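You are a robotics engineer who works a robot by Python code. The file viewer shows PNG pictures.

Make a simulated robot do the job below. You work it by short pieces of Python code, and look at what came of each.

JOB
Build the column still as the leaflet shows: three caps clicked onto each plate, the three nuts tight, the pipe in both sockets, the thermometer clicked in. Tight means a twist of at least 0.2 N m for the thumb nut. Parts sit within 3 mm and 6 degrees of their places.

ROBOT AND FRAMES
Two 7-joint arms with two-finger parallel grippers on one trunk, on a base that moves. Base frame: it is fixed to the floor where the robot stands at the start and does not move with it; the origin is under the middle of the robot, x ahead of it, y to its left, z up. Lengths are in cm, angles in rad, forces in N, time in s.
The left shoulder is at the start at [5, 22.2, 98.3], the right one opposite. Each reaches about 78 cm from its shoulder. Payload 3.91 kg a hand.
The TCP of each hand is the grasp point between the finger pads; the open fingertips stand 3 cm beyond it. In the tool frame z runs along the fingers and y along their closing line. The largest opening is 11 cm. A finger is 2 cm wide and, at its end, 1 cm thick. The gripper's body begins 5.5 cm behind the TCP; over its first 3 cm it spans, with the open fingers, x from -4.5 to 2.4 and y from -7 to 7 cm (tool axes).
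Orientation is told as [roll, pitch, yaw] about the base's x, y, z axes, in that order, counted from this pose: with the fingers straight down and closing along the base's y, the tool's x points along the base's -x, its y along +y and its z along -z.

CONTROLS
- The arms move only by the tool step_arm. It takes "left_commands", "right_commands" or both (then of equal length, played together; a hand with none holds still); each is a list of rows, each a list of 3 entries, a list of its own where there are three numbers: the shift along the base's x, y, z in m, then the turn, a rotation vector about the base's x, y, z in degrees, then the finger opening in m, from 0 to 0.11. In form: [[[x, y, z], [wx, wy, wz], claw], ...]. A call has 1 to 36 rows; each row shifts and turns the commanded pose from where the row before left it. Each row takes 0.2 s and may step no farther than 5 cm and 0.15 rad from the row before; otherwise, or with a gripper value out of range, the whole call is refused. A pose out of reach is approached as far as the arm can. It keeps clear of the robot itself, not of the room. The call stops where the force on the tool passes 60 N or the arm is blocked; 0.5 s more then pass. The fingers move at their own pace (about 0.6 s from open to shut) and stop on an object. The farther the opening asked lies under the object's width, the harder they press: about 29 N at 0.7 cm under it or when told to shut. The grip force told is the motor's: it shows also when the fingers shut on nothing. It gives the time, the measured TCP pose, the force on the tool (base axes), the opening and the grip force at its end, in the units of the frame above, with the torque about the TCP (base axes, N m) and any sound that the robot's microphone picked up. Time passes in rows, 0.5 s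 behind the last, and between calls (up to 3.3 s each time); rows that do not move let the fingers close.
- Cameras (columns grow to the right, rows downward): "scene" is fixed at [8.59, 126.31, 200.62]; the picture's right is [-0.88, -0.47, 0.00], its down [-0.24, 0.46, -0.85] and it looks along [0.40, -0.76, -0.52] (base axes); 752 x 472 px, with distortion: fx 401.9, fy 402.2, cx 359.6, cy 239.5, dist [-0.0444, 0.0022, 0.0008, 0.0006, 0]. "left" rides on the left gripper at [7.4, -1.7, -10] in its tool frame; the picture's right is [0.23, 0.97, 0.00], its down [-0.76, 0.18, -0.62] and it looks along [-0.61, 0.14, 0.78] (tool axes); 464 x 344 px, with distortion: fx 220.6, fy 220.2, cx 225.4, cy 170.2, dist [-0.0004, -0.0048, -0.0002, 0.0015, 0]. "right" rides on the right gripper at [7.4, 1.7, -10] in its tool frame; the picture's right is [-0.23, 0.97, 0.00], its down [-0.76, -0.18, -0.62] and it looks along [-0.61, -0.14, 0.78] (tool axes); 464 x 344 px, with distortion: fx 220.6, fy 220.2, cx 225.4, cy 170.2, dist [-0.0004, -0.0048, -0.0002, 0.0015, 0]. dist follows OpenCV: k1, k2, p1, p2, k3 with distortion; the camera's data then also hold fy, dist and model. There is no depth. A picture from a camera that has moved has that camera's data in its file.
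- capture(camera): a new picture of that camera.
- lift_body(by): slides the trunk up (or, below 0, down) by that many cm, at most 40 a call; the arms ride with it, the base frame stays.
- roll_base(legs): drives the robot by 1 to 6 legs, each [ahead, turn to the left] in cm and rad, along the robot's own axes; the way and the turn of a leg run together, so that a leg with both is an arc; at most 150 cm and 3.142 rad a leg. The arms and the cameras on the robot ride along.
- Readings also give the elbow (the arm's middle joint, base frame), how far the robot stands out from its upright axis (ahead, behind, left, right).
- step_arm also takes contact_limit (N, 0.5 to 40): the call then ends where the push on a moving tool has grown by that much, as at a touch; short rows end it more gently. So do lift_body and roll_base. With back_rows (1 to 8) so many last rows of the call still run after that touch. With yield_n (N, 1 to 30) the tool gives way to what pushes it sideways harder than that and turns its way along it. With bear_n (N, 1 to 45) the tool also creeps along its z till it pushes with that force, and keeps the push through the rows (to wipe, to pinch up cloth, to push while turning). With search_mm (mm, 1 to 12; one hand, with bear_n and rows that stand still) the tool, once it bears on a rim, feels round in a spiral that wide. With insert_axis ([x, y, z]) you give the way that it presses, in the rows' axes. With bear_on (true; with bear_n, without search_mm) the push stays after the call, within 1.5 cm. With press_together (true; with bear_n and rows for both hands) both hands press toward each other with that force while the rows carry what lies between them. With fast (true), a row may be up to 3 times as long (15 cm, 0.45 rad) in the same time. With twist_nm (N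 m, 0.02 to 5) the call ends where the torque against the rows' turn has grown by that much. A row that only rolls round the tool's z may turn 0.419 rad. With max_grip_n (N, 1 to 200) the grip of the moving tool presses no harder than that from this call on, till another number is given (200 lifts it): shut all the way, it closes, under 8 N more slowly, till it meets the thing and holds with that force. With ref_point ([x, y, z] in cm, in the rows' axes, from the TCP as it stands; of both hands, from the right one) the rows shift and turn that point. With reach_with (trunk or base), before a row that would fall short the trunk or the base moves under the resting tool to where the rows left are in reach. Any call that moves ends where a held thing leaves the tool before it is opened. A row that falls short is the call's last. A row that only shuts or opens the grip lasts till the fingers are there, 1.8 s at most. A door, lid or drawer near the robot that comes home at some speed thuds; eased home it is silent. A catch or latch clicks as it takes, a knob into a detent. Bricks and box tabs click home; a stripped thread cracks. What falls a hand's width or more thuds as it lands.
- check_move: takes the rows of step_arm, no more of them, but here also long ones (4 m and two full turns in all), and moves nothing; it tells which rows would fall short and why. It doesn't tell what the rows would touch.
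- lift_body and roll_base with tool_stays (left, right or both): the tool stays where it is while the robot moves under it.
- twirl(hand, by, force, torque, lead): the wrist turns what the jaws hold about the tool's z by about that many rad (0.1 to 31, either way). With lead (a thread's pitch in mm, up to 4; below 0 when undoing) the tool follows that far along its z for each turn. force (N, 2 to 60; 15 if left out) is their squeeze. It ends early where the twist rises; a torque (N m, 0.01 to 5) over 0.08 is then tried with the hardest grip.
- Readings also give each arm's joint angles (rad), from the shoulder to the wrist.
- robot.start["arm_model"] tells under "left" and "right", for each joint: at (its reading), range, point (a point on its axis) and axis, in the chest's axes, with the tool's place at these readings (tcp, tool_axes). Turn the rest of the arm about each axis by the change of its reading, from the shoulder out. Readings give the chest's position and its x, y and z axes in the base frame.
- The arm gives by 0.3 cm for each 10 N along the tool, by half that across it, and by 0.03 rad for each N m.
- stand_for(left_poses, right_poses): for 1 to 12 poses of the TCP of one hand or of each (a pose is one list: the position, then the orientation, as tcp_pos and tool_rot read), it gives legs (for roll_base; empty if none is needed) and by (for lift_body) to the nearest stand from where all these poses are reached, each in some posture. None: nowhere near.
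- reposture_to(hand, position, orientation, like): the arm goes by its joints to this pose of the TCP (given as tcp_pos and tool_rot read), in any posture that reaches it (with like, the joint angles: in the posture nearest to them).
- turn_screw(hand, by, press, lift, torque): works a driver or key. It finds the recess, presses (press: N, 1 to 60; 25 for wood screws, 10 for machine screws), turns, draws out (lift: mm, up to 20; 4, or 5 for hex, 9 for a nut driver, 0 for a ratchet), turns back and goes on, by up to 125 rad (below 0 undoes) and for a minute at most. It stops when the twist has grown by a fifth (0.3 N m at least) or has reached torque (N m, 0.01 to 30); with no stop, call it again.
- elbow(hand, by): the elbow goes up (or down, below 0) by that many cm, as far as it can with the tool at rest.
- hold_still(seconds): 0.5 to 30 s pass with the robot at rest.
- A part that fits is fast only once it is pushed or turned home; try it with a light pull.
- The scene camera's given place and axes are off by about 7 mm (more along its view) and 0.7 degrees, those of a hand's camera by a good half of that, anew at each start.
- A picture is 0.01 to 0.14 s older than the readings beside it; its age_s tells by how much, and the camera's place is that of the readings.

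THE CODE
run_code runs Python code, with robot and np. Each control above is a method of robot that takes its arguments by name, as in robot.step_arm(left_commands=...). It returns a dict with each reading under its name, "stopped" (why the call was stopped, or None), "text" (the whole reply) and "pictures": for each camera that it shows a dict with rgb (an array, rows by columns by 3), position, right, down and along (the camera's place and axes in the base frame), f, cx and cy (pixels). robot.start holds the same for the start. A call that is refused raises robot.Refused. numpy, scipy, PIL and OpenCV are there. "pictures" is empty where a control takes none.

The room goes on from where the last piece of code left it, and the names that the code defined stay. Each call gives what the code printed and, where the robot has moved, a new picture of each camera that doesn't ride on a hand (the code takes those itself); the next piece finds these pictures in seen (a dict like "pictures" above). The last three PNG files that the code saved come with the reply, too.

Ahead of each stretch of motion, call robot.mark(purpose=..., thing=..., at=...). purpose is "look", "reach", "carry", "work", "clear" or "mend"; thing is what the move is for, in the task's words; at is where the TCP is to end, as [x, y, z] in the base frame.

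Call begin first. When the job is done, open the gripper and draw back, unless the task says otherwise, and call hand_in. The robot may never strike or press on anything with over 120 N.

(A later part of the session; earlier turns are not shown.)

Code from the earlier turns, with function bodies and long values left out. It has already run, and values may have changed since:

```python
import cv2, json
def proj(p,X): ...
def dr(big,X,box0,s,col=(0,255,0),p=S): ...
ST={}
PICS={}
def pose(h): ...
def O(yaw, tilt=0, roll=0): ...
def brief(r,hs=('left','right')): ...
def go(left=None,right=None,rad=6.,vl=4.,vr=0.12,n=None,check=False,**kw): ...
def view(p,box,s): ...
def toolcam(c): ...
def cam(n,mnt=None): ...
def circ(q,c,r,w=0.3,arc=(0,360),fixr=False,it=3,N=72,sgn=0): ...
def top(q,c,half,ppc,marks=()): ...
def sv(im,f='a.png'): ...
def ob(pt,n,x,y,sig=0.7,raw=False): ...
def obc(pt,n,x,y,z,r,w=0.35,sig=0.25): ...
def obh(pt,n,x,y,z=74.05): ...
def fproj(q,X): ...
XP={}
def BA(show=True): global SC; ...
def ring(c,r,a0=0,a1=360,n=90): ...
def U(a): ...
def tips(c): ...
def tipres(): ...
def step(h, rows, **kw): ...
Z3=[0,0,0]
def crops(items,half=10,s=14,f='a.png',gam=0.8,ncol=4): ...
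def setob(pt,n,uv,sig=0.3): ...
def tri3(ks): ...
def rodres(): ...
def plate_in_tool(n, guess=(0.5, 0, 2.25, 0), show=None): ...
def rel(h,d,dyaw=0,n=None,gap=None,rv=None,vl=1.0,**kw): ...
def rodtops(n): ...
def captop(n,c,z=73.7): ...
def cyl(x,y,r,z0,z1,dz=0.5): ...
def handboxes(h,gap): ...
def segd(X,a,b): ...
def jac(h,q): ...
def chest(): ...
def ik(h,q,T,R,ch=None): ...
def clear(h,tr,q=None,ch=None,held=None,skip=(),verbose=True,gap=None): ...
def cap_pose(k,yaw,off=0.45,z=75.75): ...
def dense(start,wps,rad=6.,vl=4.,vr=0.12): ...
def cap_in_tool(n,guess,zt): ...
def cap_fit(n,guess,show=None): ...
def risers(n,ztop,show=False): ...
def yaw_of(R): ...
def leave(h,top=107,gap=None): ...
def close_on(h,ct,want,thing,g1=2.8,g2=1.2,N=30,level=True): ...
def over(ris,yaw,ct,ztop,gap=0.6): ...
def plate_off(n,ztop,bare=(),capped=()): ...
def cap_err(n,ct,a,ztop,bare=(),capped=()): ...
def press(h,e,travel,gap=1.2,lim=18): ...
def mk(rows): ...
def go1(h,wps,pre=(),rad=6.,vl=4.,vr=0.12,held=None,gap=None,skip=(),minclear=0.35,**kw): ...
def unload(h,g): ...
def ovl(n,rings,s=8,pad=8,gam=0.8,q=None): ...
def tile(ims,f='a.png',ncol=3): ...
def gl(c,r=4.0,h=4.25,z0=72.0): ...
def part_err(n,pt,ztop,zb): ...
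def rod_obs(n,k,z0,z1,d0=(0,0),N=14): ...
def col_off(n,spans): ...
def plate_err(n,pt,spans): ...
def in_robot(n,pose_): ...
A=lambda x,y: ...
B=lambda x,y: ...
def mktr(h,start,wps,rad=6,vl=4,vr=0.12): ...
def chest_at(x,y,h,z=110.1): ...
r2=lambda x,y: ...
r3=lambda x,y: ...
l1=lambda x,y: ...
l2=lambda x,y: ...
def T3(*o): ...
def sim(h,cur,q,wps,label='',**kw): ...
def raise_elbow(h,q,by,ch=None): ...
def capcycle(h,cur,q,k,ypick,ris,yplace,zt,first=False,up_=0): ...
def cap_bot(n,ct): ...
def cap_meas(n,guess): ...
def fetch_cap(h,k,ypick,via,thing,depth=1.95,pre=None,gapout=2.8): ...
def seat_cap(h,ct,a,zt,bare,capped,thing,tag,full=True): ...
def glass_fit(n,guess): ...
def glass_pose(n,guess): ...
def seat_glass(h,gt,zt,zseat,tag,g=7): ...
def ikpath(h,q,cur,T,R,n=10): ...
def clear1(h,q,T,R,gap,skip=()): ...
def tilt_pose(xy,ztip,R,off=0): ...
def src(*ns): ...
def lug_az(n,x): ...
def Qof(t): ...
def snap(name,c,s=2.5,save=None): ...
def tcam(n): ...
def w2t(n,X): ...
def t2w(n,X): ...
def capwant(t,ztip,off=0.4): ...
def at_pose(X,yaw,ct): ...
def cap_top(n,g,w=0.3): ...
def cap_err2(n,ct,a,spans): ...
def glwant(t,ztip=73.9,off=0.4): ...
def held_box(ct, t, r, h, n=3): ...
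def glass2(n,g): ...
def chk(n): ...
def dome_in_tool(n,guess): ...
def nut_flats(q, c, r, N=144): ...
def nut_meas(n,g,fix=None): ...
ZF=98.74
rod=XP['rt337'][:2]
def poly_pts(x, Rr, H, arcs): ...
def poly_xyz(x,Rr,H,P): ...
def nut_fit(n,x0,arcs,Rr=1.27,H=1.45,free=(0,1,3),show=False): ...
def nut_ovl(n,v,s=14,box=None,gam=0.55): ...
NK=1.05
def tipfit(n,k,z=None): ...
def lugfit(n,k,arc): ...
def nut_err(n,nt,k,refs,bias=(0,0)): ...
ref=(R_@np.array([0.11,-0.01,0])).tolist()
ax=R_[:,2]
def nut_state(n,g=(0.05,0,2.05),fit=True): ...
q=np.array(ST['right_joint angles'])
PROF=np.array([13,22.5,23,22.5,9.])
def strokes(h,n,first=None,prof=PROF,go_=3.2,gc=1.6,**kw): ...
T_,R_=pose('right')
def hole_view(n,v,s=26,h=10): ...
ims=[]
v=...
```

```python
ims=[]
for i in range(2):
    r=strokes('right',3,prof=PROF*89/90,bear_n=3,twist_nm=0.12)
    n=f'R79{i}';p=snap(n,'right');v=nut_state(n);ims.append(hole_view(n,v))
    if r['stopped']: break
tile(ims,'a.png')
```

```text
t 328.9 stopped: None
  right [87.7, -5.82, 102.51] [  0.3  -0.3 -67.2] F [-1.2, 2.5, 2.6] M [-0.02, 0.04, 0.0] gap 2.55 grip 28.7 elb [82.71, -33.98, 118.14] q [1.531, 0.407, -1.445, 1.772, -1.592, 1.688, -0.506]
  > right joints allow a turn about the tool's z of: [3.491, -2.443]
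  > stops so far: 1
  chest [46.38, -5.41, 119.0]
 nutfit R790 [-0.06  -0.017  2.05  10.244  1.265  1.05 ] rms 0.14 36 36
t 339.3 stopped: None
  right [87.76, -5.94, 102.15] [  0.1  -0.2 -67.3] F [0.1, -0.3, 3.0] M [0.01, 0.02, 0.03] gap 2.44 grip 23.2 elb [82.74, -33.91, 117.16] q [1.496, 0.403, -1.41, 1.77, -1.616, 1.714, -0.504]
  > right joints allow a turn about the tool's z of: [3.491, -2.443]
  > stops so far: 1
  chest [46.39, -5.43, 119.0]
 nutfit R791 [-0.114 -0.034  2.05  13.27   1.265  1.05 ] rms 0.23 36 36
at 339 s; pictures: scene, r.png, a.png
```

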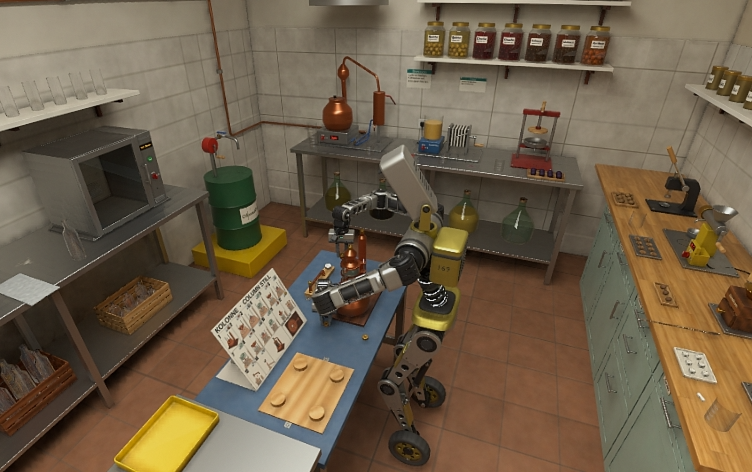

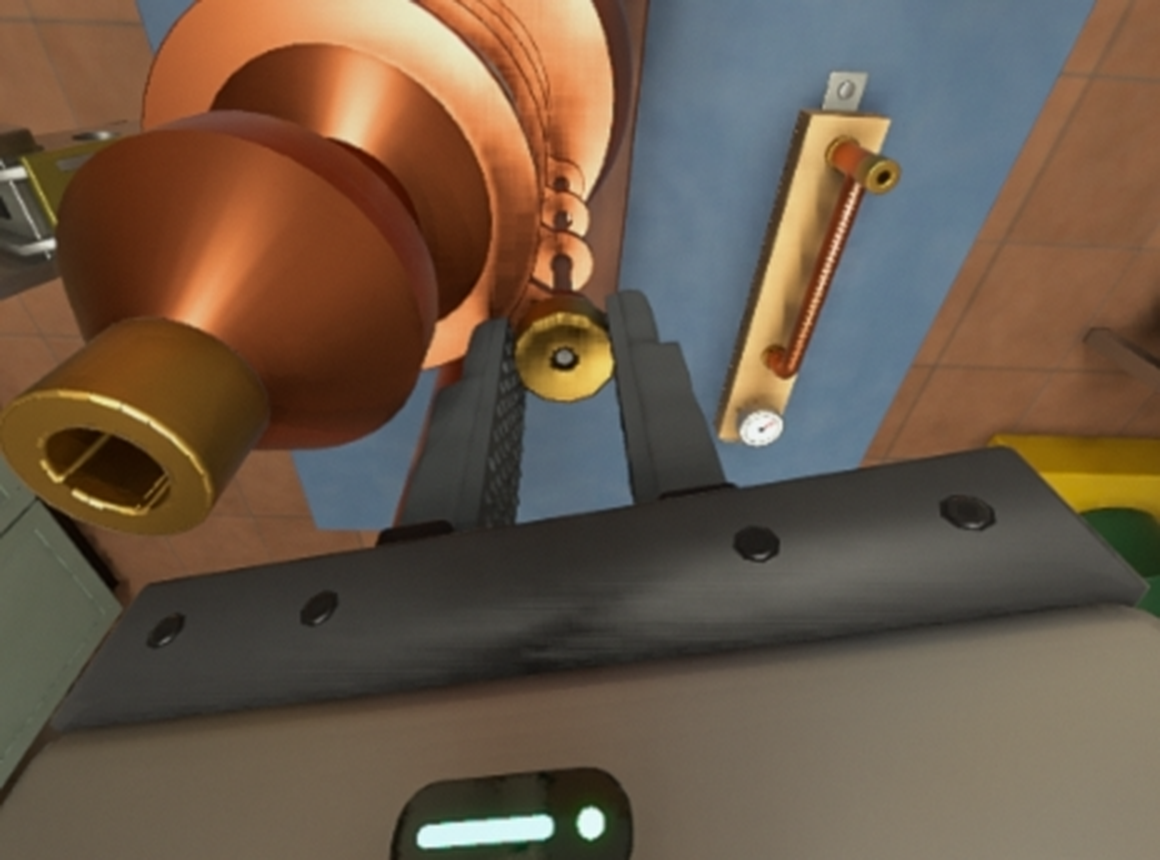

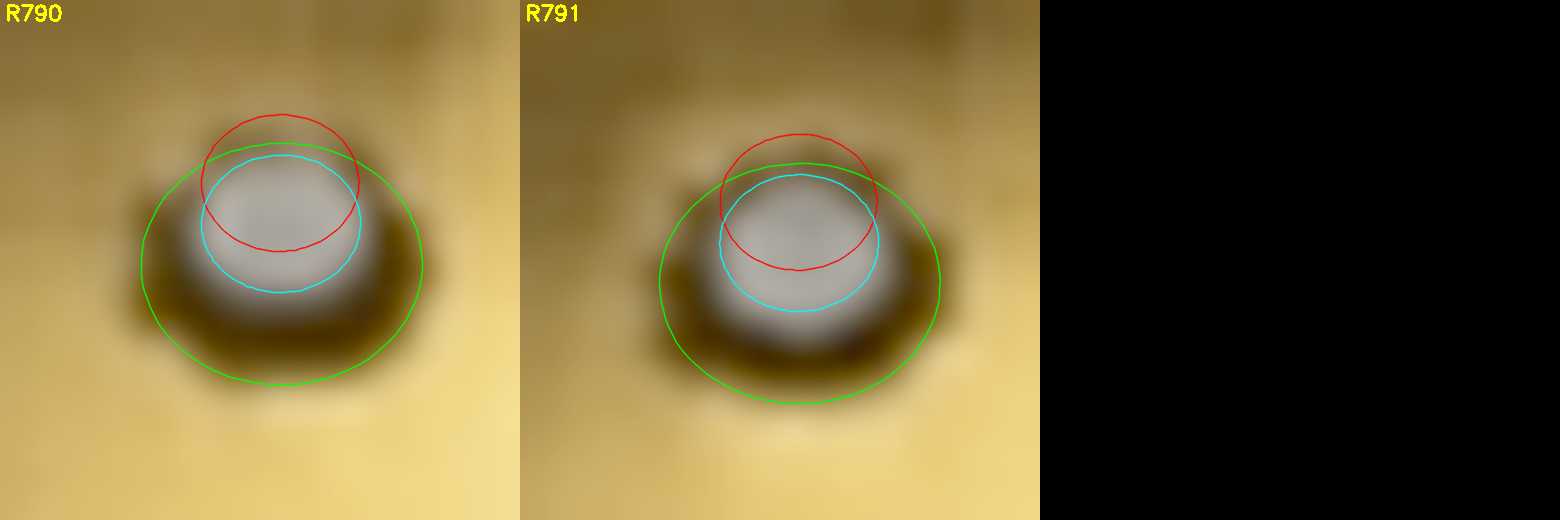

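```python
ims=[]
r=strokes('right',2,first=np.array([0,0,0.3]),prof=PROF*89/90,bear_n=2,twist_nm=0.12)
p=snap('R80','right');v=nut_state('R80');ims.append(hole_view('R80',v))
if not r['stopped']:
    r=strokes('right',3,prof=PROF*89/90,twist_nm=0.12)
    p=snap('R81','right');v=nut_state('R81');ims.append(hole_view('R81',v))
tile(ims,'a.png',ncol=2)
```

```text
t 346.7 stopped: None
  right [87.76, -5.87, 102.42] [  0.2  -0.3 -67.3] F [-1.0, 1.0, -0.1] M [-0.04, -0.01, -0.01] gap 2.42 grip 28.4 elb [82.59, -33.99, 116.86] q [1.487, 0.401, -1.395, 1.772, -1.621, 1.726, -0.504]
  > right joints allow a turn about the tool's z of: [3.491, -2.443]
  > stops so far: 1
  chest [46.4, -5.43, 119.0]
 nutfit R80 [ 3.0000e-03 -9.0000e-03  2.0500e+00  2.2641e+01  1.2650e+00  1.0500e+00] rms 0.14 36 36
t 356.6 stopped: stopped in row 33 (right hand): the torque grew by the amount asked; the commanded pose is now the measured one
  right [87.74, -5.86, 102.1] [ 0.   0.1 11. ] F [0.9, 0.2, 1.0] M [-0.01, 0.02, -0.08] gap 2.44 grip 22.9 elb [82.57, -33.82, 117.2] q [1.494, 0.403, -1.405, 1.77, -1.614, 1.716, -1.873]
  > right joints allow a turn about the tool's z of: [4.887, -1.047]
  > stops so far: 1
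  > stopped in row 33 (right hand): the torque grew by the amount asked; the commanded pose is now the measured one
  chest [46.4, -5.44, 119.0]
 nutfit R81 [-1.220e-01 -2.000e-03  2.050e+00  1.135e+01  1.265e+00  1.050e+00] rms 0.29 35 36
at 357 s; pictures: scene, r.png, a.png
```

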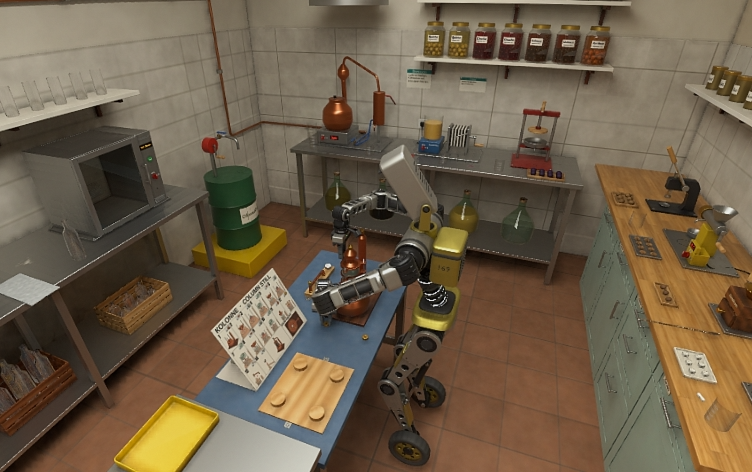

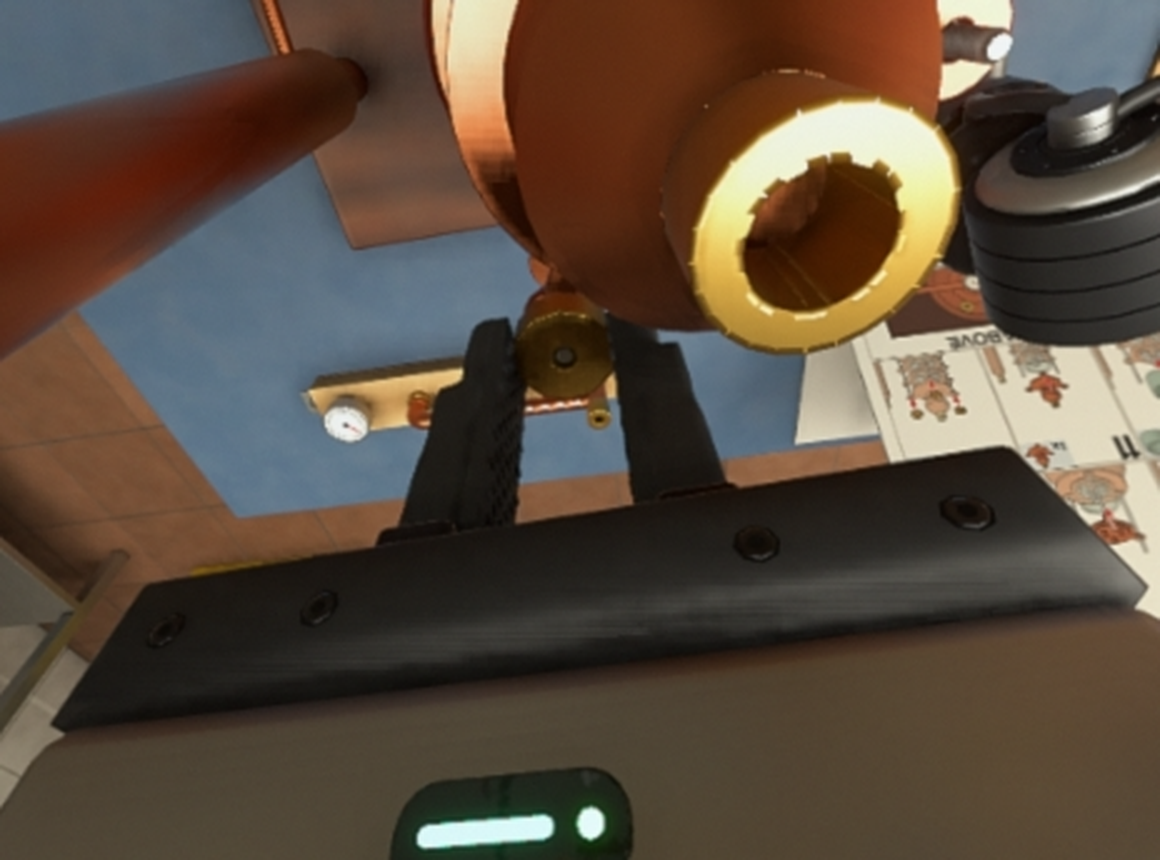

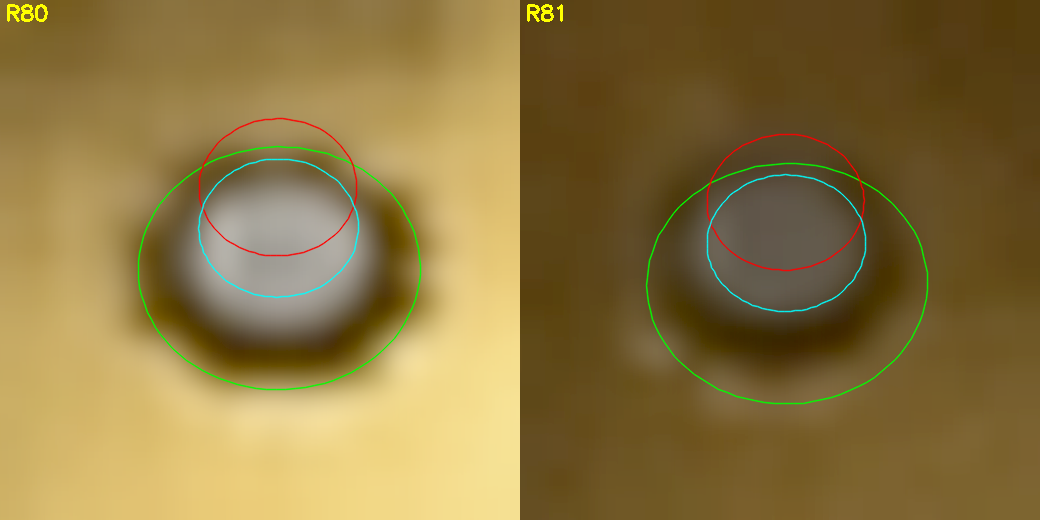

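```python
def dome_lean(n,ref=None):
    q=cam(n);fo=circ(q,[82.15,-3.5,107.92],1.05,0.22);fo=circ(q,fo[0],fo[1],0.12);t=q['position'];S_=t+(fo[0]-t)*1.05/fo[1]
    print(n,'socket',fo[0][:2].round(3),round(fo[1],3),round(fo[2],3),'by size',S_.round(2),'ref',tipfit(n,ref) if ref else '')
for n in('R73','R75','R76','R81'): dome_lean(n,'rt97')
for n in('R77','R78','R791','R80'): dome_lean(n)
ax=pose('right')[1][:,2]
r=step('right',[(Z3,ax*4,1.6)]*10+[(Z3,Z3,1.6)]*2,twist_nm=0.2)
p=snap('R82','right');dome_lean('R82')
```

```text
R73 socket [82.136 -3.514] 1.047 0.009 by size [ 82.14  -3.51 107.9 ] ref (array([-0.00115548, -0.0007322 ]), np.float64(0.21), 0.009)
R75 socket [82.108 -3.544] 1.058 0.007 by size [ 82.1   -3.57 107.96] ref (array([-0.05003061, -0.01227154]), np.float64(0.21), 0.006)
R76 socket [82.114 -3.541] 1.059 0.007 by size [ 82.1   -3.57 107.96] ref (array([-0.03024097, -0.00067893]), np.float64(0.209), 0.005)
R81 socket [82.054 -3.593] 1.043 0.01 by size [ 82.07  -3.58 107.89] ref (array([-0.08199854, -0.041092  ]), np.float64(0.209), 0.004)
R77 socket [82.021 -3.624] 1.074 0.023 by size [ 82.12  -3.51 108.03] ref 
R78 socket [82.024 -3.602] 1.111 0.017 by size [ 82.26  -3.32 108.19] ref 
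R791 socket [82.11  -3.581] 1.091 0.021 by size [ 82.27  -3.39 108.09] ref 
R80 socket [82.096 -3.67 ] 1.075 0.019 by size [ 82.2   -3.55 108.03] ref 
t 359.2 stopped: stopped in row 7 (right hand): the torque grew by the amount asked; the commanded pose is now the measured one
  right [87.75, -5.87, 102.1] [  0.1   0.  -11.2] F [-0.8, 0.0, 0.2] M [0.02, 0.01, -0.11] gap 2.44 grip 22.7 elb [82.48, -33.74, 117.18] q [1.489, 0.403, -1.4, 1.77, -1.618, 1.719, -1.489]
  > right joints allow a turn about the tool's z of: [4.538, -1.396]
  > stops so far: 1
  > stopped in row 7 (right hand): the torque grew by the amount asked; the commanded pose is now the measured one
  chest [46.4, -5.44, 119.0]
R82 socket [82.067 -3.601] 1.01 0.006 by size [ 82.11  -3.63 107.75] ref
at 359 s; pictures: scene, r.png
```

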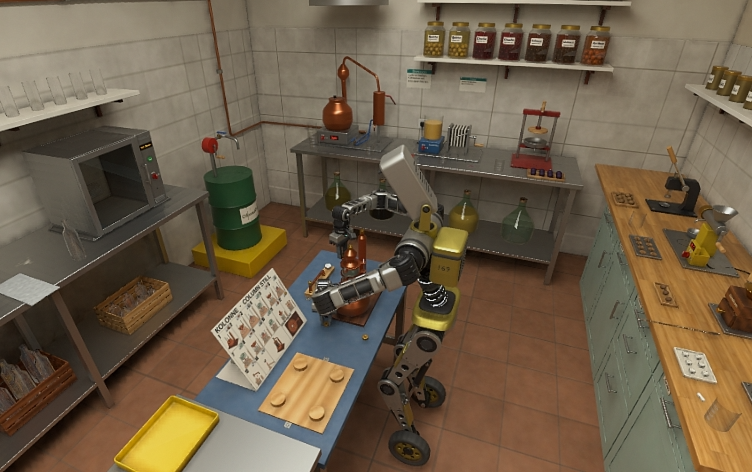

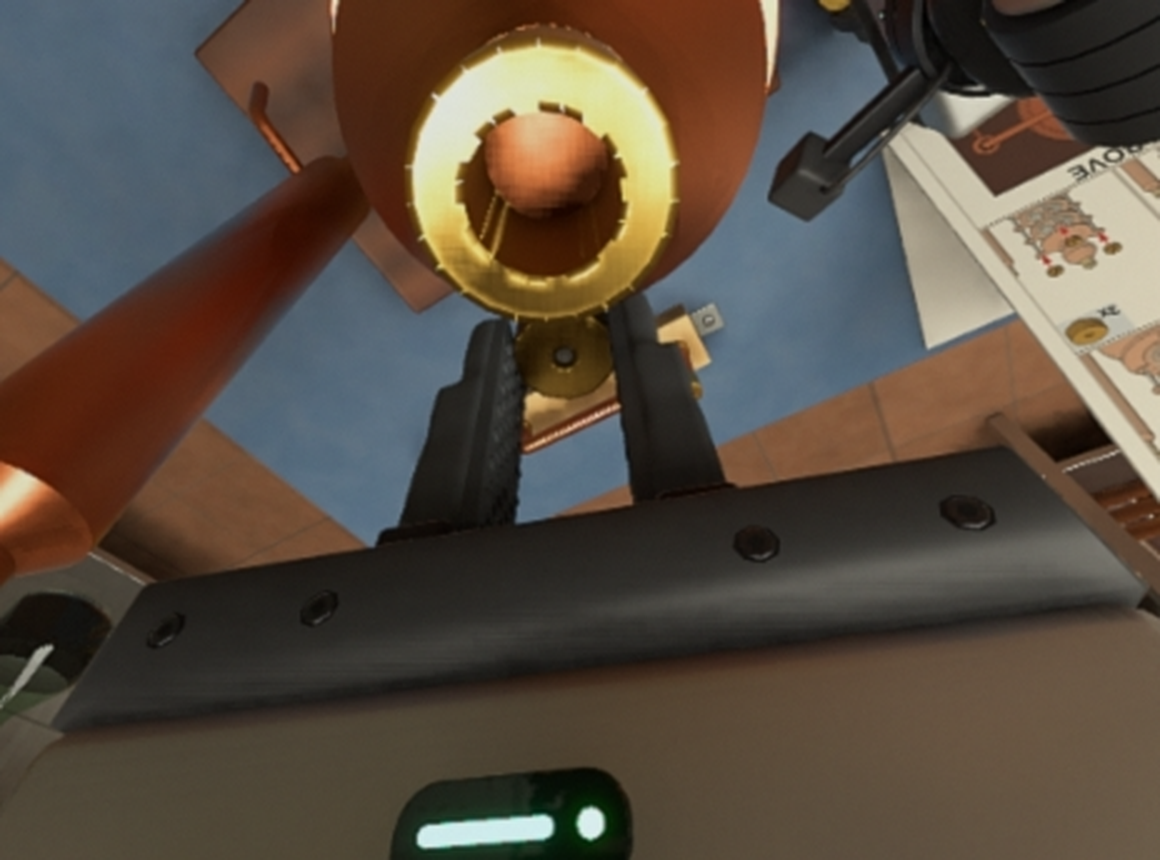

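```python
ax=pose('right')[1][:,2]
r=step('right',[(Z3,ax*3,0.8)]*15+[(Z3,Z3,0.8)]*2,twist_nm=0.42,max_grip_n=200)
p=snap('R83','right');dome_lean('R83');print({k:v for k,v in r.items() if 'mean' in k})
```

```text
t 363.5 stopped: None
  right [87.74, -5.88, 102.09] [  0.1  -0.1 -55.3] F [-1.0, 0.4, 0.5] M [-0.02, -0.06, 0.23] gap 2.39 grip 28.6 elb [82.61, -34.01, 116.7] q [1.478, 0.401, -1.388, 1.77, -1.627, 1.73, -0.717]
  > left_mean force: [0.09, -0.18, -0.02]
  > right_mean force: [0.27, -0.03, 0.18]
  > right joints allow a turn about the tool's z of: [3.665, -2.269]
  > stops so far: 1
  chest [46.41, -5.43, 119.0]
R83 socket [82.141 -3.685] 1.084 0.012 by size [ 82.23  -3.54 108.07] ref 
{'left_mean force': [0.09, -0.18, -0.02], 'right_mean force': [0.27, -0.03, 0.18]}
at 364 s; pictures: scene, r.png
```

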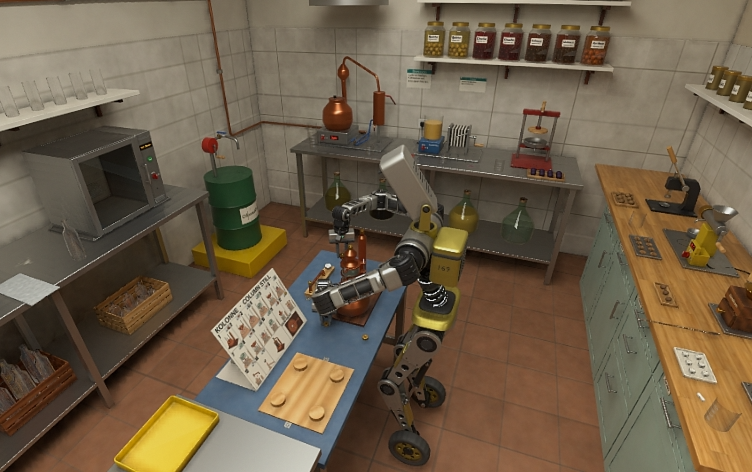

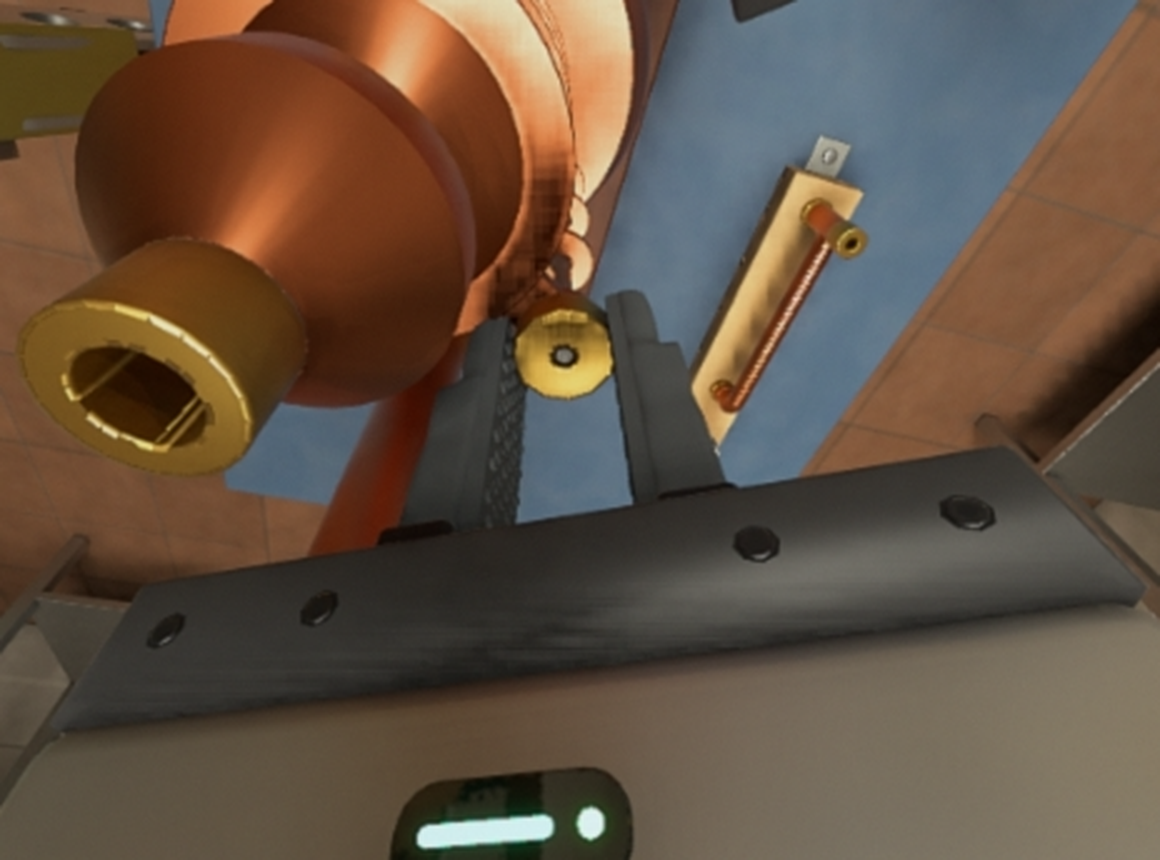

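```python
ax=pose('right')[1][:,2]
r=step('right',[(Z3,Z3,3.2),([0,0,0.15],-ax*6,3.2),(Z3,-ax*22,3.2),(Z3,-ax*22,3.2),(Z3,-ax*9.3,3.2),(Z3,Z3,0.8),(Z3,Z3,0.8)])
r=step('right',[(Z3,ax*3,0.8)]*11+[(Z3,Z3,0.8)]*2,twist_nm=0.36)
p=snap('R84','right');dome_lean('R84')
```

```text
t 365.9 stopped: None
  right [87.91, -5.75, 102.48] [0.1 0.1 3.7] F [-0.1, -0.7, 0.0] M [-0.03, 0.02, -0.01] gap 2.56 grip 28.6 elb [82.61, -33.95, 117.3] q [1.494, 0.401, -1.4, 1.765, -1.613, 1.721, -1.745]
  > left_mean force: [-0.06, -0.44, -0.28]
  > right_mean force: [0.04, -0.66, 0.16]
  > right joints allow a turn about the tool's z of: [4.712, -1.222]
  > stops so far: 1
  chest [46.41, -5.44, 119.0]
t 368.6 stopped: None
  right [87.74, -5.84, 102.44] [  0.1  -0.1 -29.6] F [0.1, 0.2, 0.8] M [0.0, -0.02, -0.01] gap 2.45 grip 29.0 elb [82.58, -33.99, 116.87] q [1.485, 0.401, -1.391, 1.772, -1.621, 1.728, -1.164]
  > left_mean force: [0.17, 0.05, 0.29]
  > right_mean force: [-0.21, -0.49, 0.11]
  > right joints allow a turn about the tool's z of: [4.189, -1.745]
  > stops so far: 1
  chest [46.4, -5.44, 119.0]
R84 socket [82.241 -3.533] 1.031 0.007 by size [ 82.24  -3.58 107.83] ref
at 369 s; pictures: scene, r.png
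```

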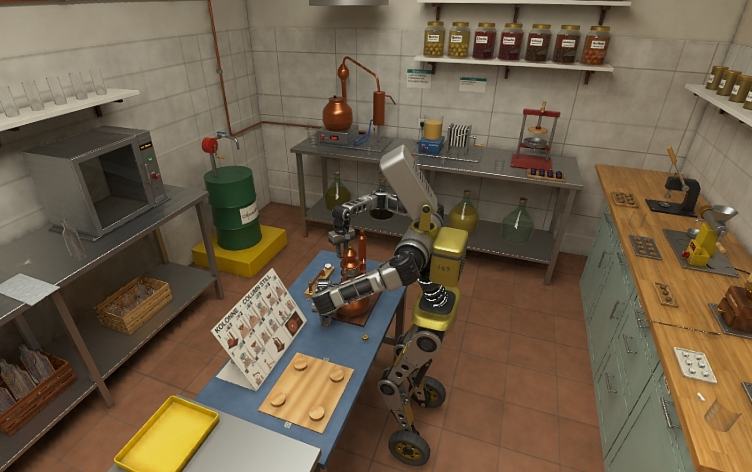

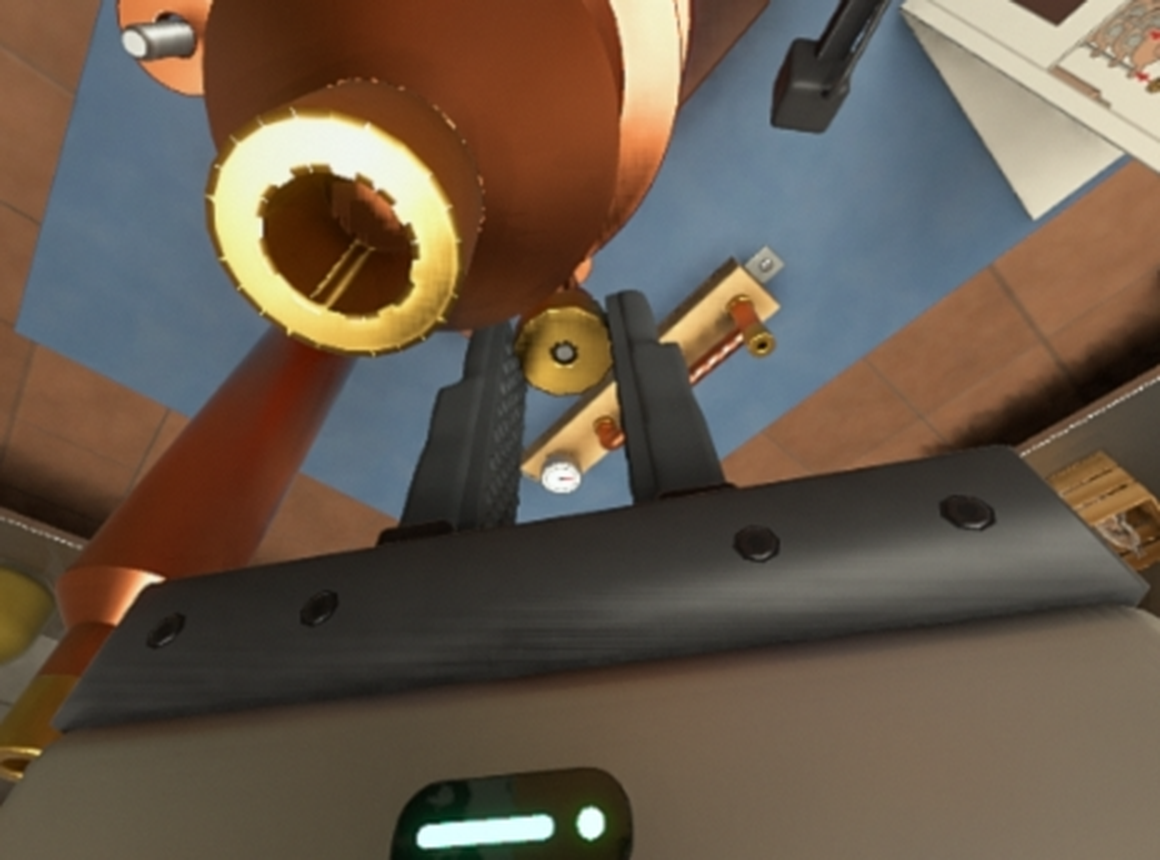

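```python
print(r['text'])
dome_lean('R84','rt217');print('lug217',lugfit('R84','rt217',(150,330)))
ims=[]
for n in('R80','R81','R82','R83','R84'):
    v=nut_fit(n,[-0.05,0,2.05,11],[(0,125,235),(0,-50,50)] if n!='R82' else [(0,125,235)],Rr=1.265,H=NK,free=(0,1,3));y=yaw_of(PICS[n]['R'])
    print(n,'yaw',round(y,1),'world phase',round((y-v[3])%30,1));ims.append(nut_ovl(n,v,s=9))
ims.append(view(PICS['R84'],(35,0,105,50),8))
tile(ims,'a.png')
```

```text
time_s: 368.6
left_tcp_pos: [86.96, 11.55, 75.63]
left_tool_rot: [0.001, -0.006, 1.896]
left_wrist_force: [0.7, -0.4, 0.6]
left_mean force: [0.17, 0.05, 0.29]
left_wrist_torque: [0.02, 0.02, -0.01]
left_finger_gap: 2.44
left_grip_force: 24.6
left_joint angles: [1.148, 0.508, -1.805, 1.503, -1.944, 1.134, -0.222]
left_elbow: [72.2, 32.74, 107.62]
right_tcp_pos: [87.74, -5.84, 102.44]
right_tool_rot: [0.002, -0.002, -0.517]
right_wrist_force: [0.1, 0.2, 0.8]
right_mean force: [-0.21, -0.49, 0.11]
right_wrist_torque: [0.0, -0.02, -0.01]
right_finger_gap: 2.45
right_grip_force: 29.0
right_joint angles: [1.485, 0.401, -1.391, 1.772, -1.621, 1.728, -1.164]
right_elbow: [82.58, -33.99, 116.87]
right joints allow a turn about the tool's z of: [4.189, -1.745]
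trunk travel left (down, up): [-43.2, 5.0]
robot x, y, heading: [46.58, -5.29, 0.105]
stands out: [48.1, 29.3, 41.8, 37.9]
chest position: [46.4, -5.44, 119.0]
chest axes: [[0.9947, 0.1031, 0.0], [-0.1031, 0.9947, 0.0], [0.0, 0.0, 1.0]]
stops so far: 1
R84 socket [82.241 -3.533] 1.031 0.007 by size [ 82.24  -3.58 107.83] ref (array([-0.01096284, -0.05000899]), np.float64(0.2), 0.003)
lug217 (array([-0.05246946,  0.00093127]), 0.006)
 nutfit R80 [ 3.0000e-03 -1.0000e-02  2.0500e+00  2.2448e+01  1.2650e+00  1.0500e+00] rms 0.15 36 36
R80 yaw -67.2 world phase 0.3
 nutfit R81 [-1.2100e-01 -1.0000e-03  2.0500e+00  1.1801e+01  1.2650e+00  1.0500e+00] rms 0.32 35 36
R81 yaw 11.0 world phase 29.2
 nutfit R82 [-0.116 -0.023  2.05  20.078  1.265  1.05 ] rms 0.06 19 19
R82 yaw -11.1 world phase 28.8
 nutfit R83 [-1.3000e-02 -1.8000e-02  2.0500e+00  2.1856e+01  1.2650e+00  1.0500e+00] rms 0.13 36 36
R83 yaw -55.3 world phase 12.8
 nutfit R84 [0.086 0.04  2.05  7.766 1.265 1.05 ] rms 0.12 36 36
R84 yaw -29.6 world phase 22.6
at 369 s; pictures: a.png
```

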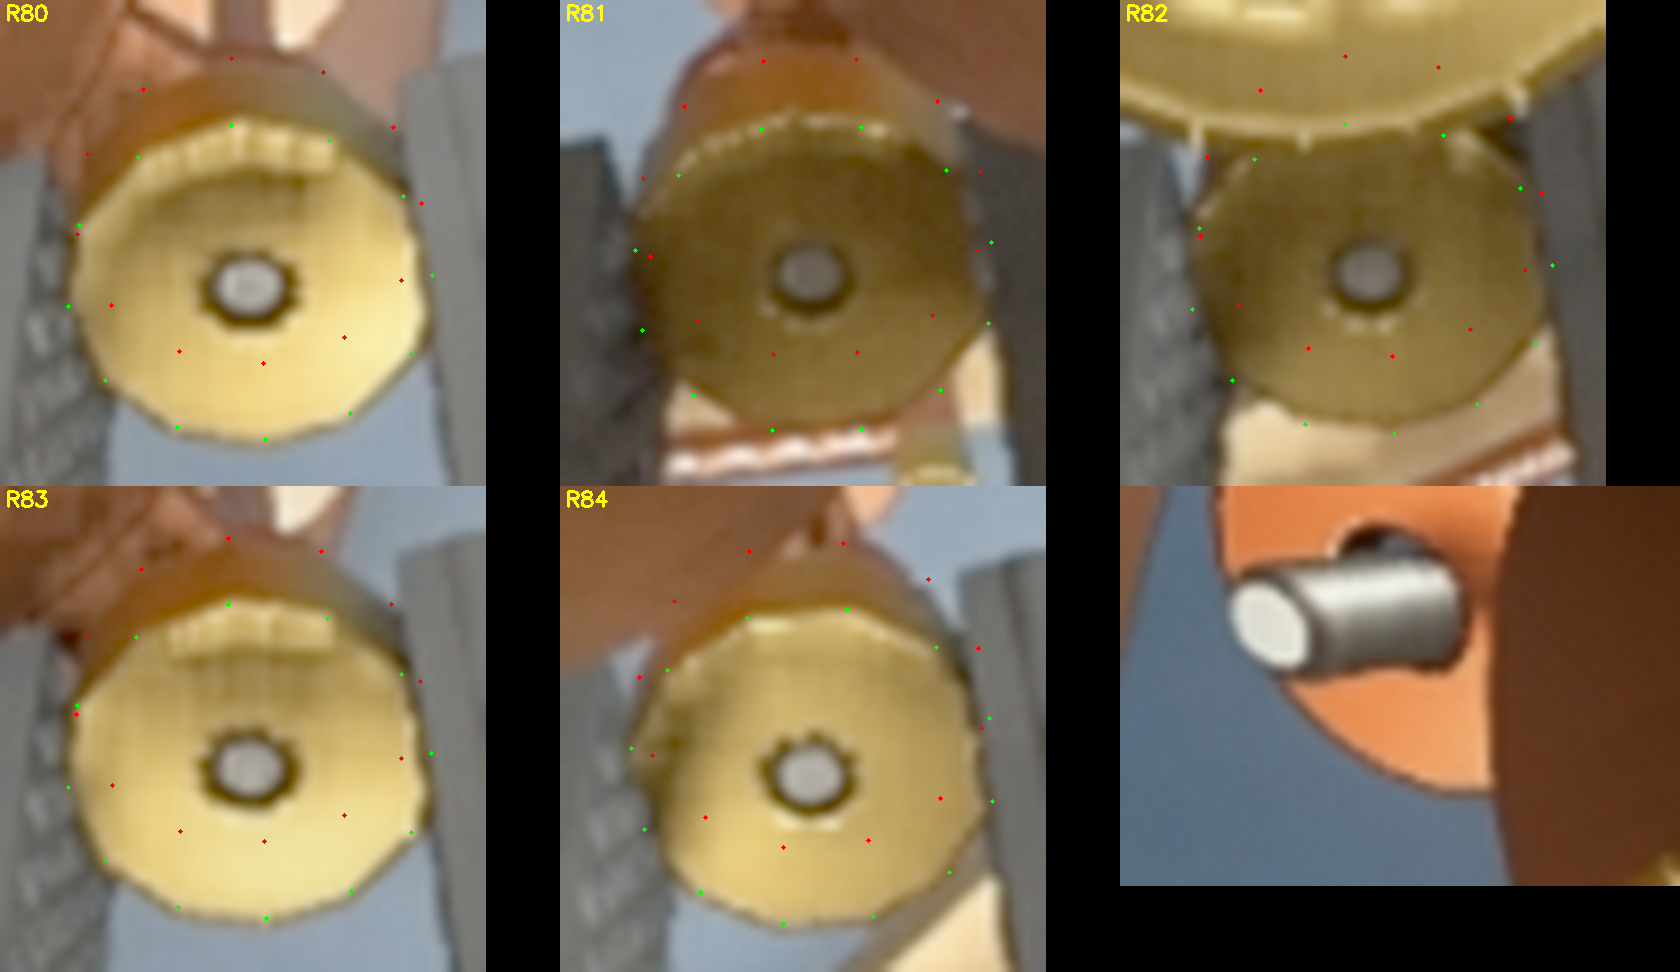

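```python
ax=pose('right')[1][:,2]
r=step('right',[(Z3,ax*2.5,0.8)]*14,twist_nm=0.30)
p=snap('R85','right');dome_lean('R85');v=nut_fit('R85',[0.05,0,2.05,8],[(0,125,235),(0,-50,50)],Rr=1.265,H=NK,free=(0,1,3))
```

```text
t 371.7 stopped: None
  right [87.74, -5.84, 102.43] [  0.   -0.1 -64.2] F [0.4, -0.3, -0.2] M [-0.02, 0.0, 0.04] gap 2.45 grip 28.7 elb [82.92, -33.69, 116.8] q [1.478, 0.4, -1.382, 1.77, -1.627, 1.737, -0.56]
  > right joints allow a turn about the tool's z of: [3.491, -2.443]
  > stops so far: 1
  chest [46.4, -5.43, 119.0]
R85 socket [82.185 -3.6  ] 1.088 0.011 by size [ 82.32  -3.43 108.09] ref 
 nutfit R85 [7.9000e-02 1.1000e-02 2.0500e+00 1.4569e+01 1.2650e+00 1.0500e+00] rms 0.2 35 35
at 372 s; pictures: scene, r.png
```

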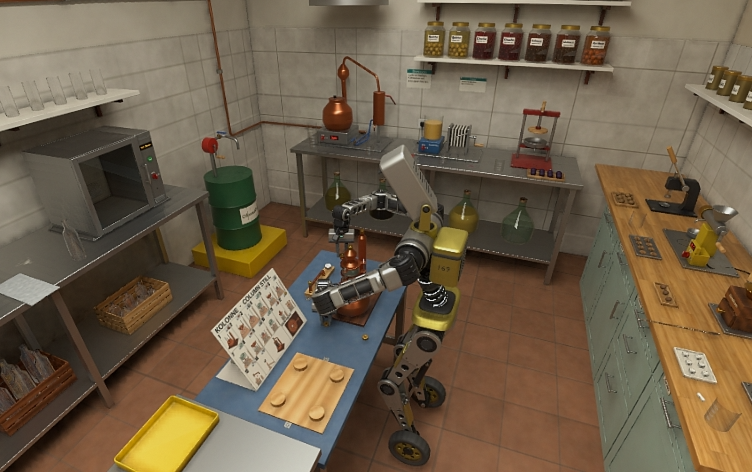

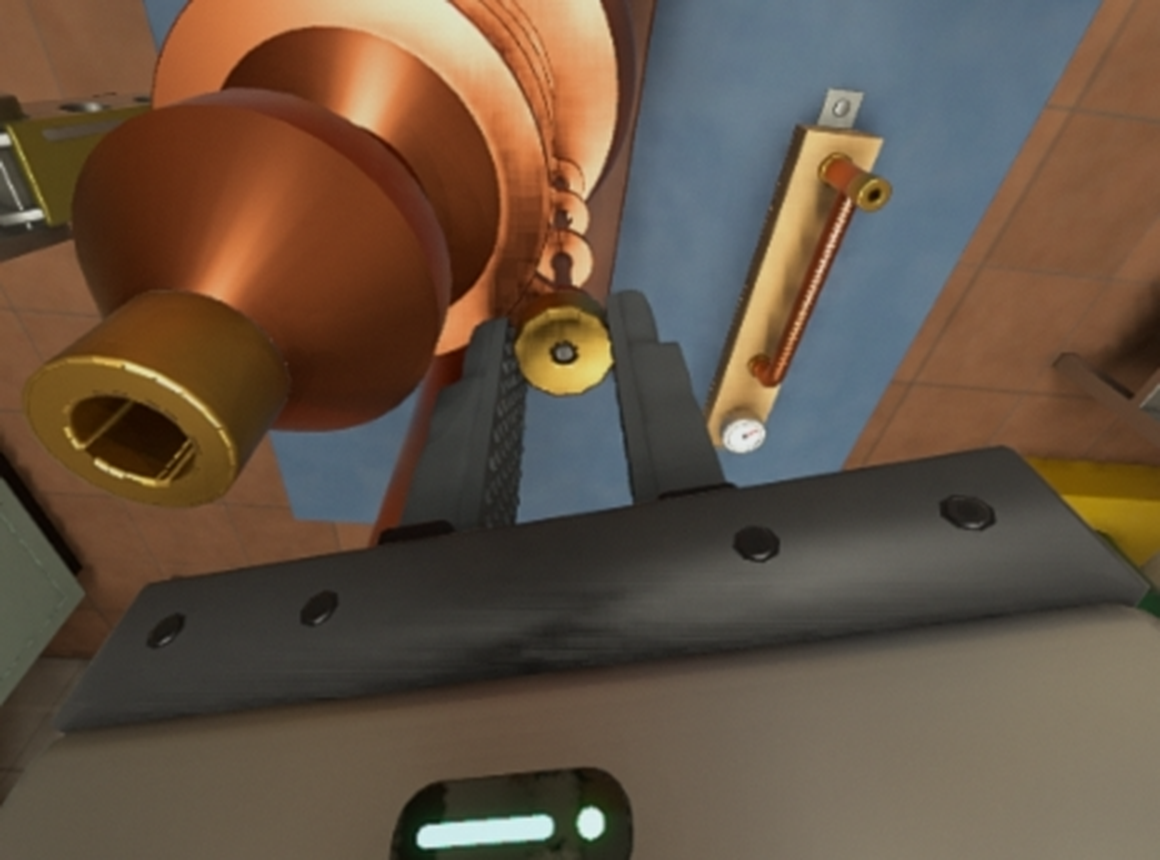

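```python
def dome_pose(n,arcF=(-20,110),arcC=(-10,140)):
    q=cam(n);f=circ(q,[82.25,-3.55,ZF],4.62,0.25,arc=arcF,fixr=True);c=circ(q,[82.25,-3.55,ZF+0.3],3.3,0.3,arc=arcC,fixr=False)
    fo=circ(q,[82.15,-3.55,107.92],1.05,0.22);fi=circ(q,fo[0],0.63,0.15)
    l=circ(q,np.r_[XP['rt337'][:2],94.04],1.09,0.22,arc=(20,130),fixr=True)
    print(n,'flange',f[0][:2].round(3),round(f[2],3),'cone',c[0][:2].round(3),round(c[1],2),round(c[2],3),'socket',fo[0][:2].round(3),round(fo[1],3),'bore',fi[0][:2].round(3),'lean',(fo[0]-f[0])[:2].round(3),'lug3',(l[0]-XP['rt337'])[:2].round(3),'Tz',PICS[n]['T'][2].round(2))
for n in('R77','R78','R790','R791','R80','R83','R85'): dome_pose(n)
a=view(PICS['R80'],(160,10,290,170),5);b=view(PICS['R85'],(160,10,290,170),5);c=view(PICS['R83'],(160,10,290,170),5);tile([a,c,b],'a.png')
p=snap('S6','scene',save=False);uv=proj(cam('S6'),[[82.2,-3.5,97]])[0];sv(view(p,(int(uv[0]-30),int(uv[1]-40),int(uv[0]+30),int(uv[1]+40)),10),'b.png')
```

```text
R77 flange [82.111 -3.647] 0.013 cone [82.208 -3.513] 3.33 0.005 socket [82.035 -3.594] 1.095 bore [82.026 -3.566] lean [-0.076  0.052] lug3 [-0.107 -0.138] Tz 102.65
R78 flange [82.131 -3.623] 0.016 cone [82.197 -3.487] 3.34 0.003 socket [82.024 -3.603] 1.111 bore [82.01  -3.578] lean [-0.107  0.019] lug3 [-0.112 -0.111] Tz 102.61
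R790 flange [82.13  -3.658] 0.015 cone [82.217 -3.533] 3.34 0.004 socket [82.024 -3.648] 1.11 bore [82.018 -3.627] lean [-0.106  0.01 ] lug3 [-0.214 -0.013] Tz 102.49
R791 flange [82.126 -3.694] 0.013 cone [82.238 -3.546] 3.31 0.005 socket [82.11  -3.582] 1.091 bore [82.109 -3.554] lean [-0.017  0.113] lug3 [-0.231 -0.006] Tz 102.21
R80 flange [82.179 -3.688] 0.016 cone [82.277 -3.551] 3.33 0.004 socket [82.095 -3.668] 1.076 bore [82.107 -3.607] lean [-0.085  0.02 ] lug3 [-0.166 -0.026] Tz 102.42
R83 flange [82.201 -3.72 ] 0.012 cone [82.23  -3.571] 3.34 0.005 socket [82.14  -3.684] 1.084 bore [82.084 -3.685] lean [-0.061  0.036] lug3 [-0.194 -0.072] Tz 102.3
R85 flange [82.105 -3.681] 0.01 cone [82.208 -3.547] 3.32 0.004 socket [82.184 -3.601] 1.088 bore [82.141 -3.593] lean [0.079 0.08 ] lug3 [ 0.013 -0.133] Tz 102.45
at 372 s; pictures: a.png, b.png
```

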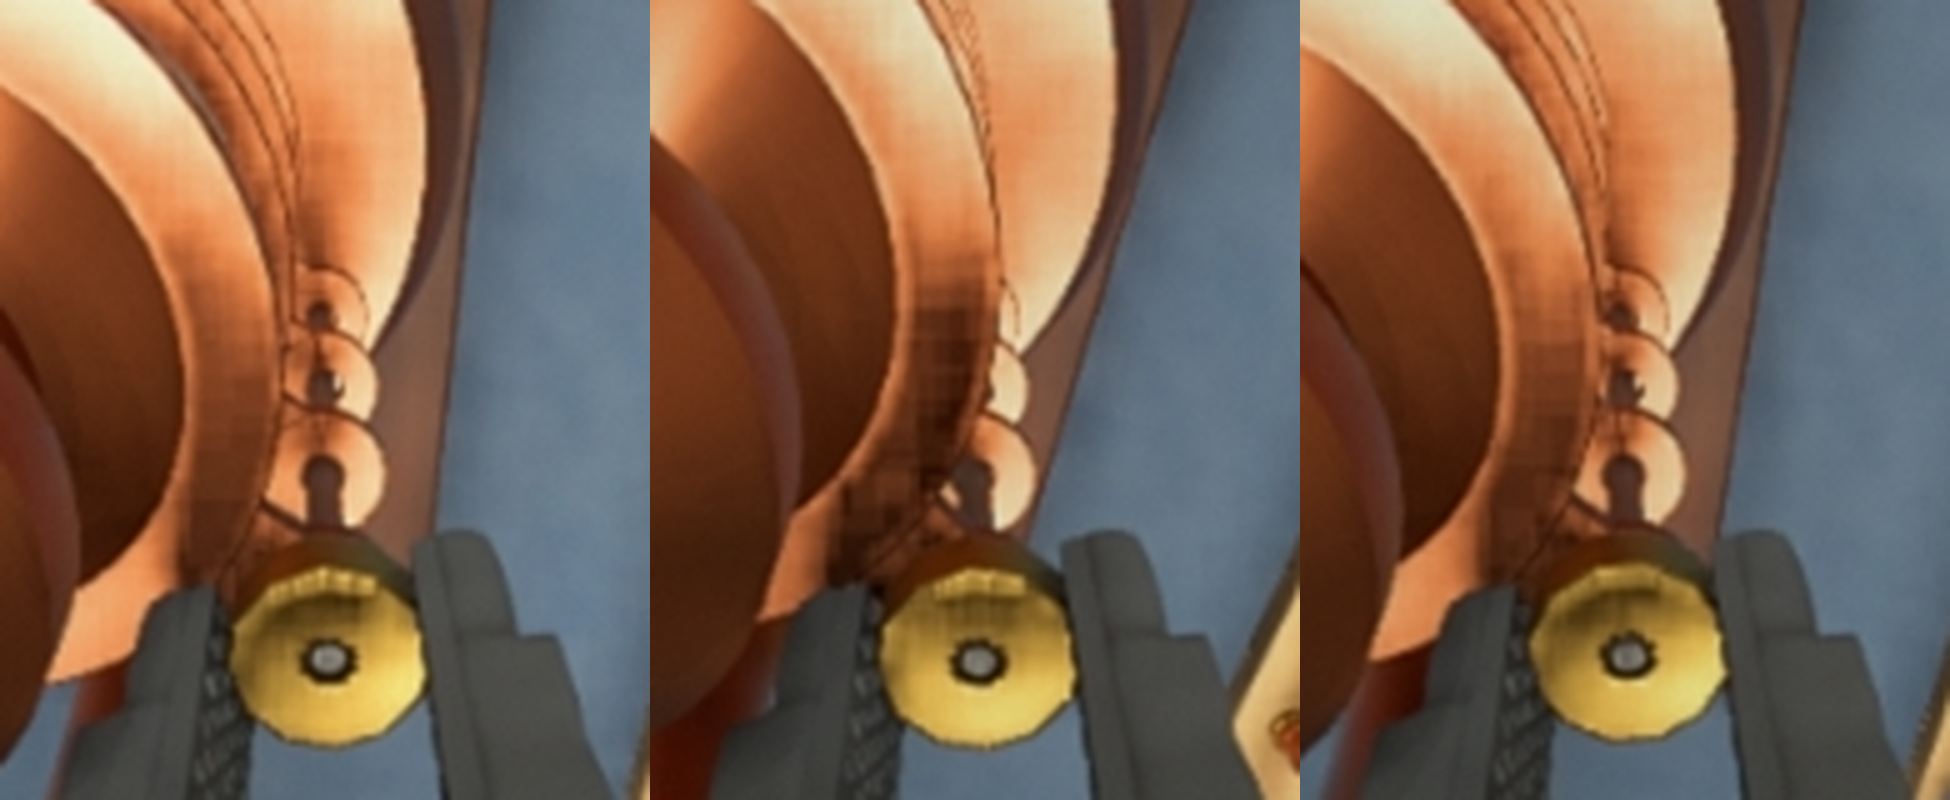

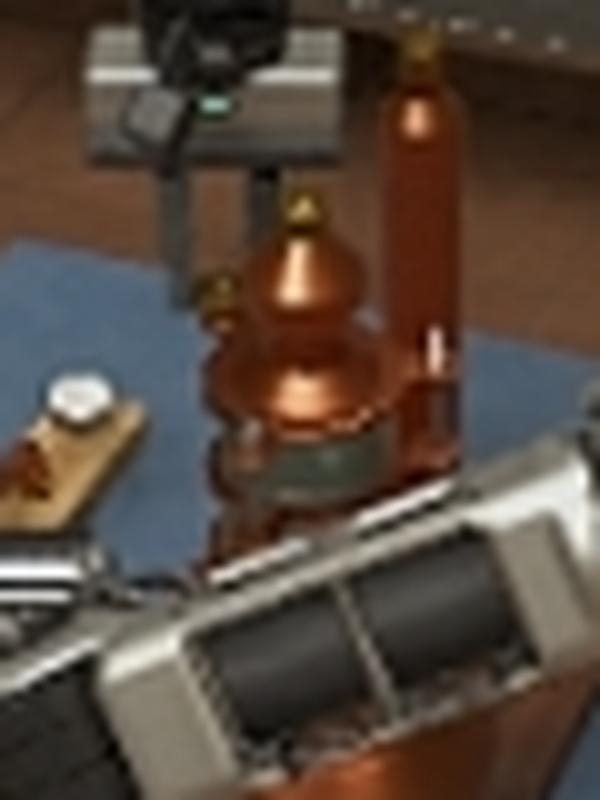

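```python
T_,R_=pose('right');ax=R_[:,2]
robot.mark(purpose='mend',thing='thumb nut',at=T_.tolist())
r=step('right',[(Z3,-ax*a,0.8) for a in(7,14,18,18,14,8,4)])
p=snap('R86','right');dome_lean('R86','rt97');dome_lean('R81','rt97');dome_lean('R76','rt97')
v=nut_fit('R86',[0.05,0,2.05,14],[(0,125,235),(0,-50,50)],Rr=1.265,H=NK,free=(0,1,3))
```

```text
t 373.3 stopped: None
  right [87.74, -5.84, 102.45] [ 0.1  0.1 18.4] F [0.2, -2.2, 2.5] M [-0.03, 0.02, -0.04] gap 2.45 grip 28.9 elb [82.55, -33.94, 117.15] q [1.494, 0.401, -1.401, 1.768, -1.613, 1.721, -2.002]
  > right joints allow a turn about the tool's z of: [5.061, -0.873]
  > stops so far: 1
  chest [46.4, -5.46, 119.0]
R86 socket [82.225 -3.547] 1.072 0.007 by size [ 82.19  -3.61 108.02] ref (array([-0.03878398,  0.02495484]), np.float64(0.211), 0.006)
R81 socket [82.054 -3.593] 1.043 0.01 by size [ 82.07  -3.58 107.89] ref (array([-0.08199854, -0.041092  ]), np.float64(0.209), 0.004)
R76 socket [82.114 -3.541] 1.059 0.007 by size [ 82.1   -3.57 107.96] ref (array([-0.03024097, -0.00067893]), np.float64(0.209), 0.005)
 nutfit R86 [-7.000e-03 -8.000e-03  2.050e+00  7.357e+00  1.265e+00  1.050e+00] rms 0.28 34 36
at 373 s; pictures: scene, r.png
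```

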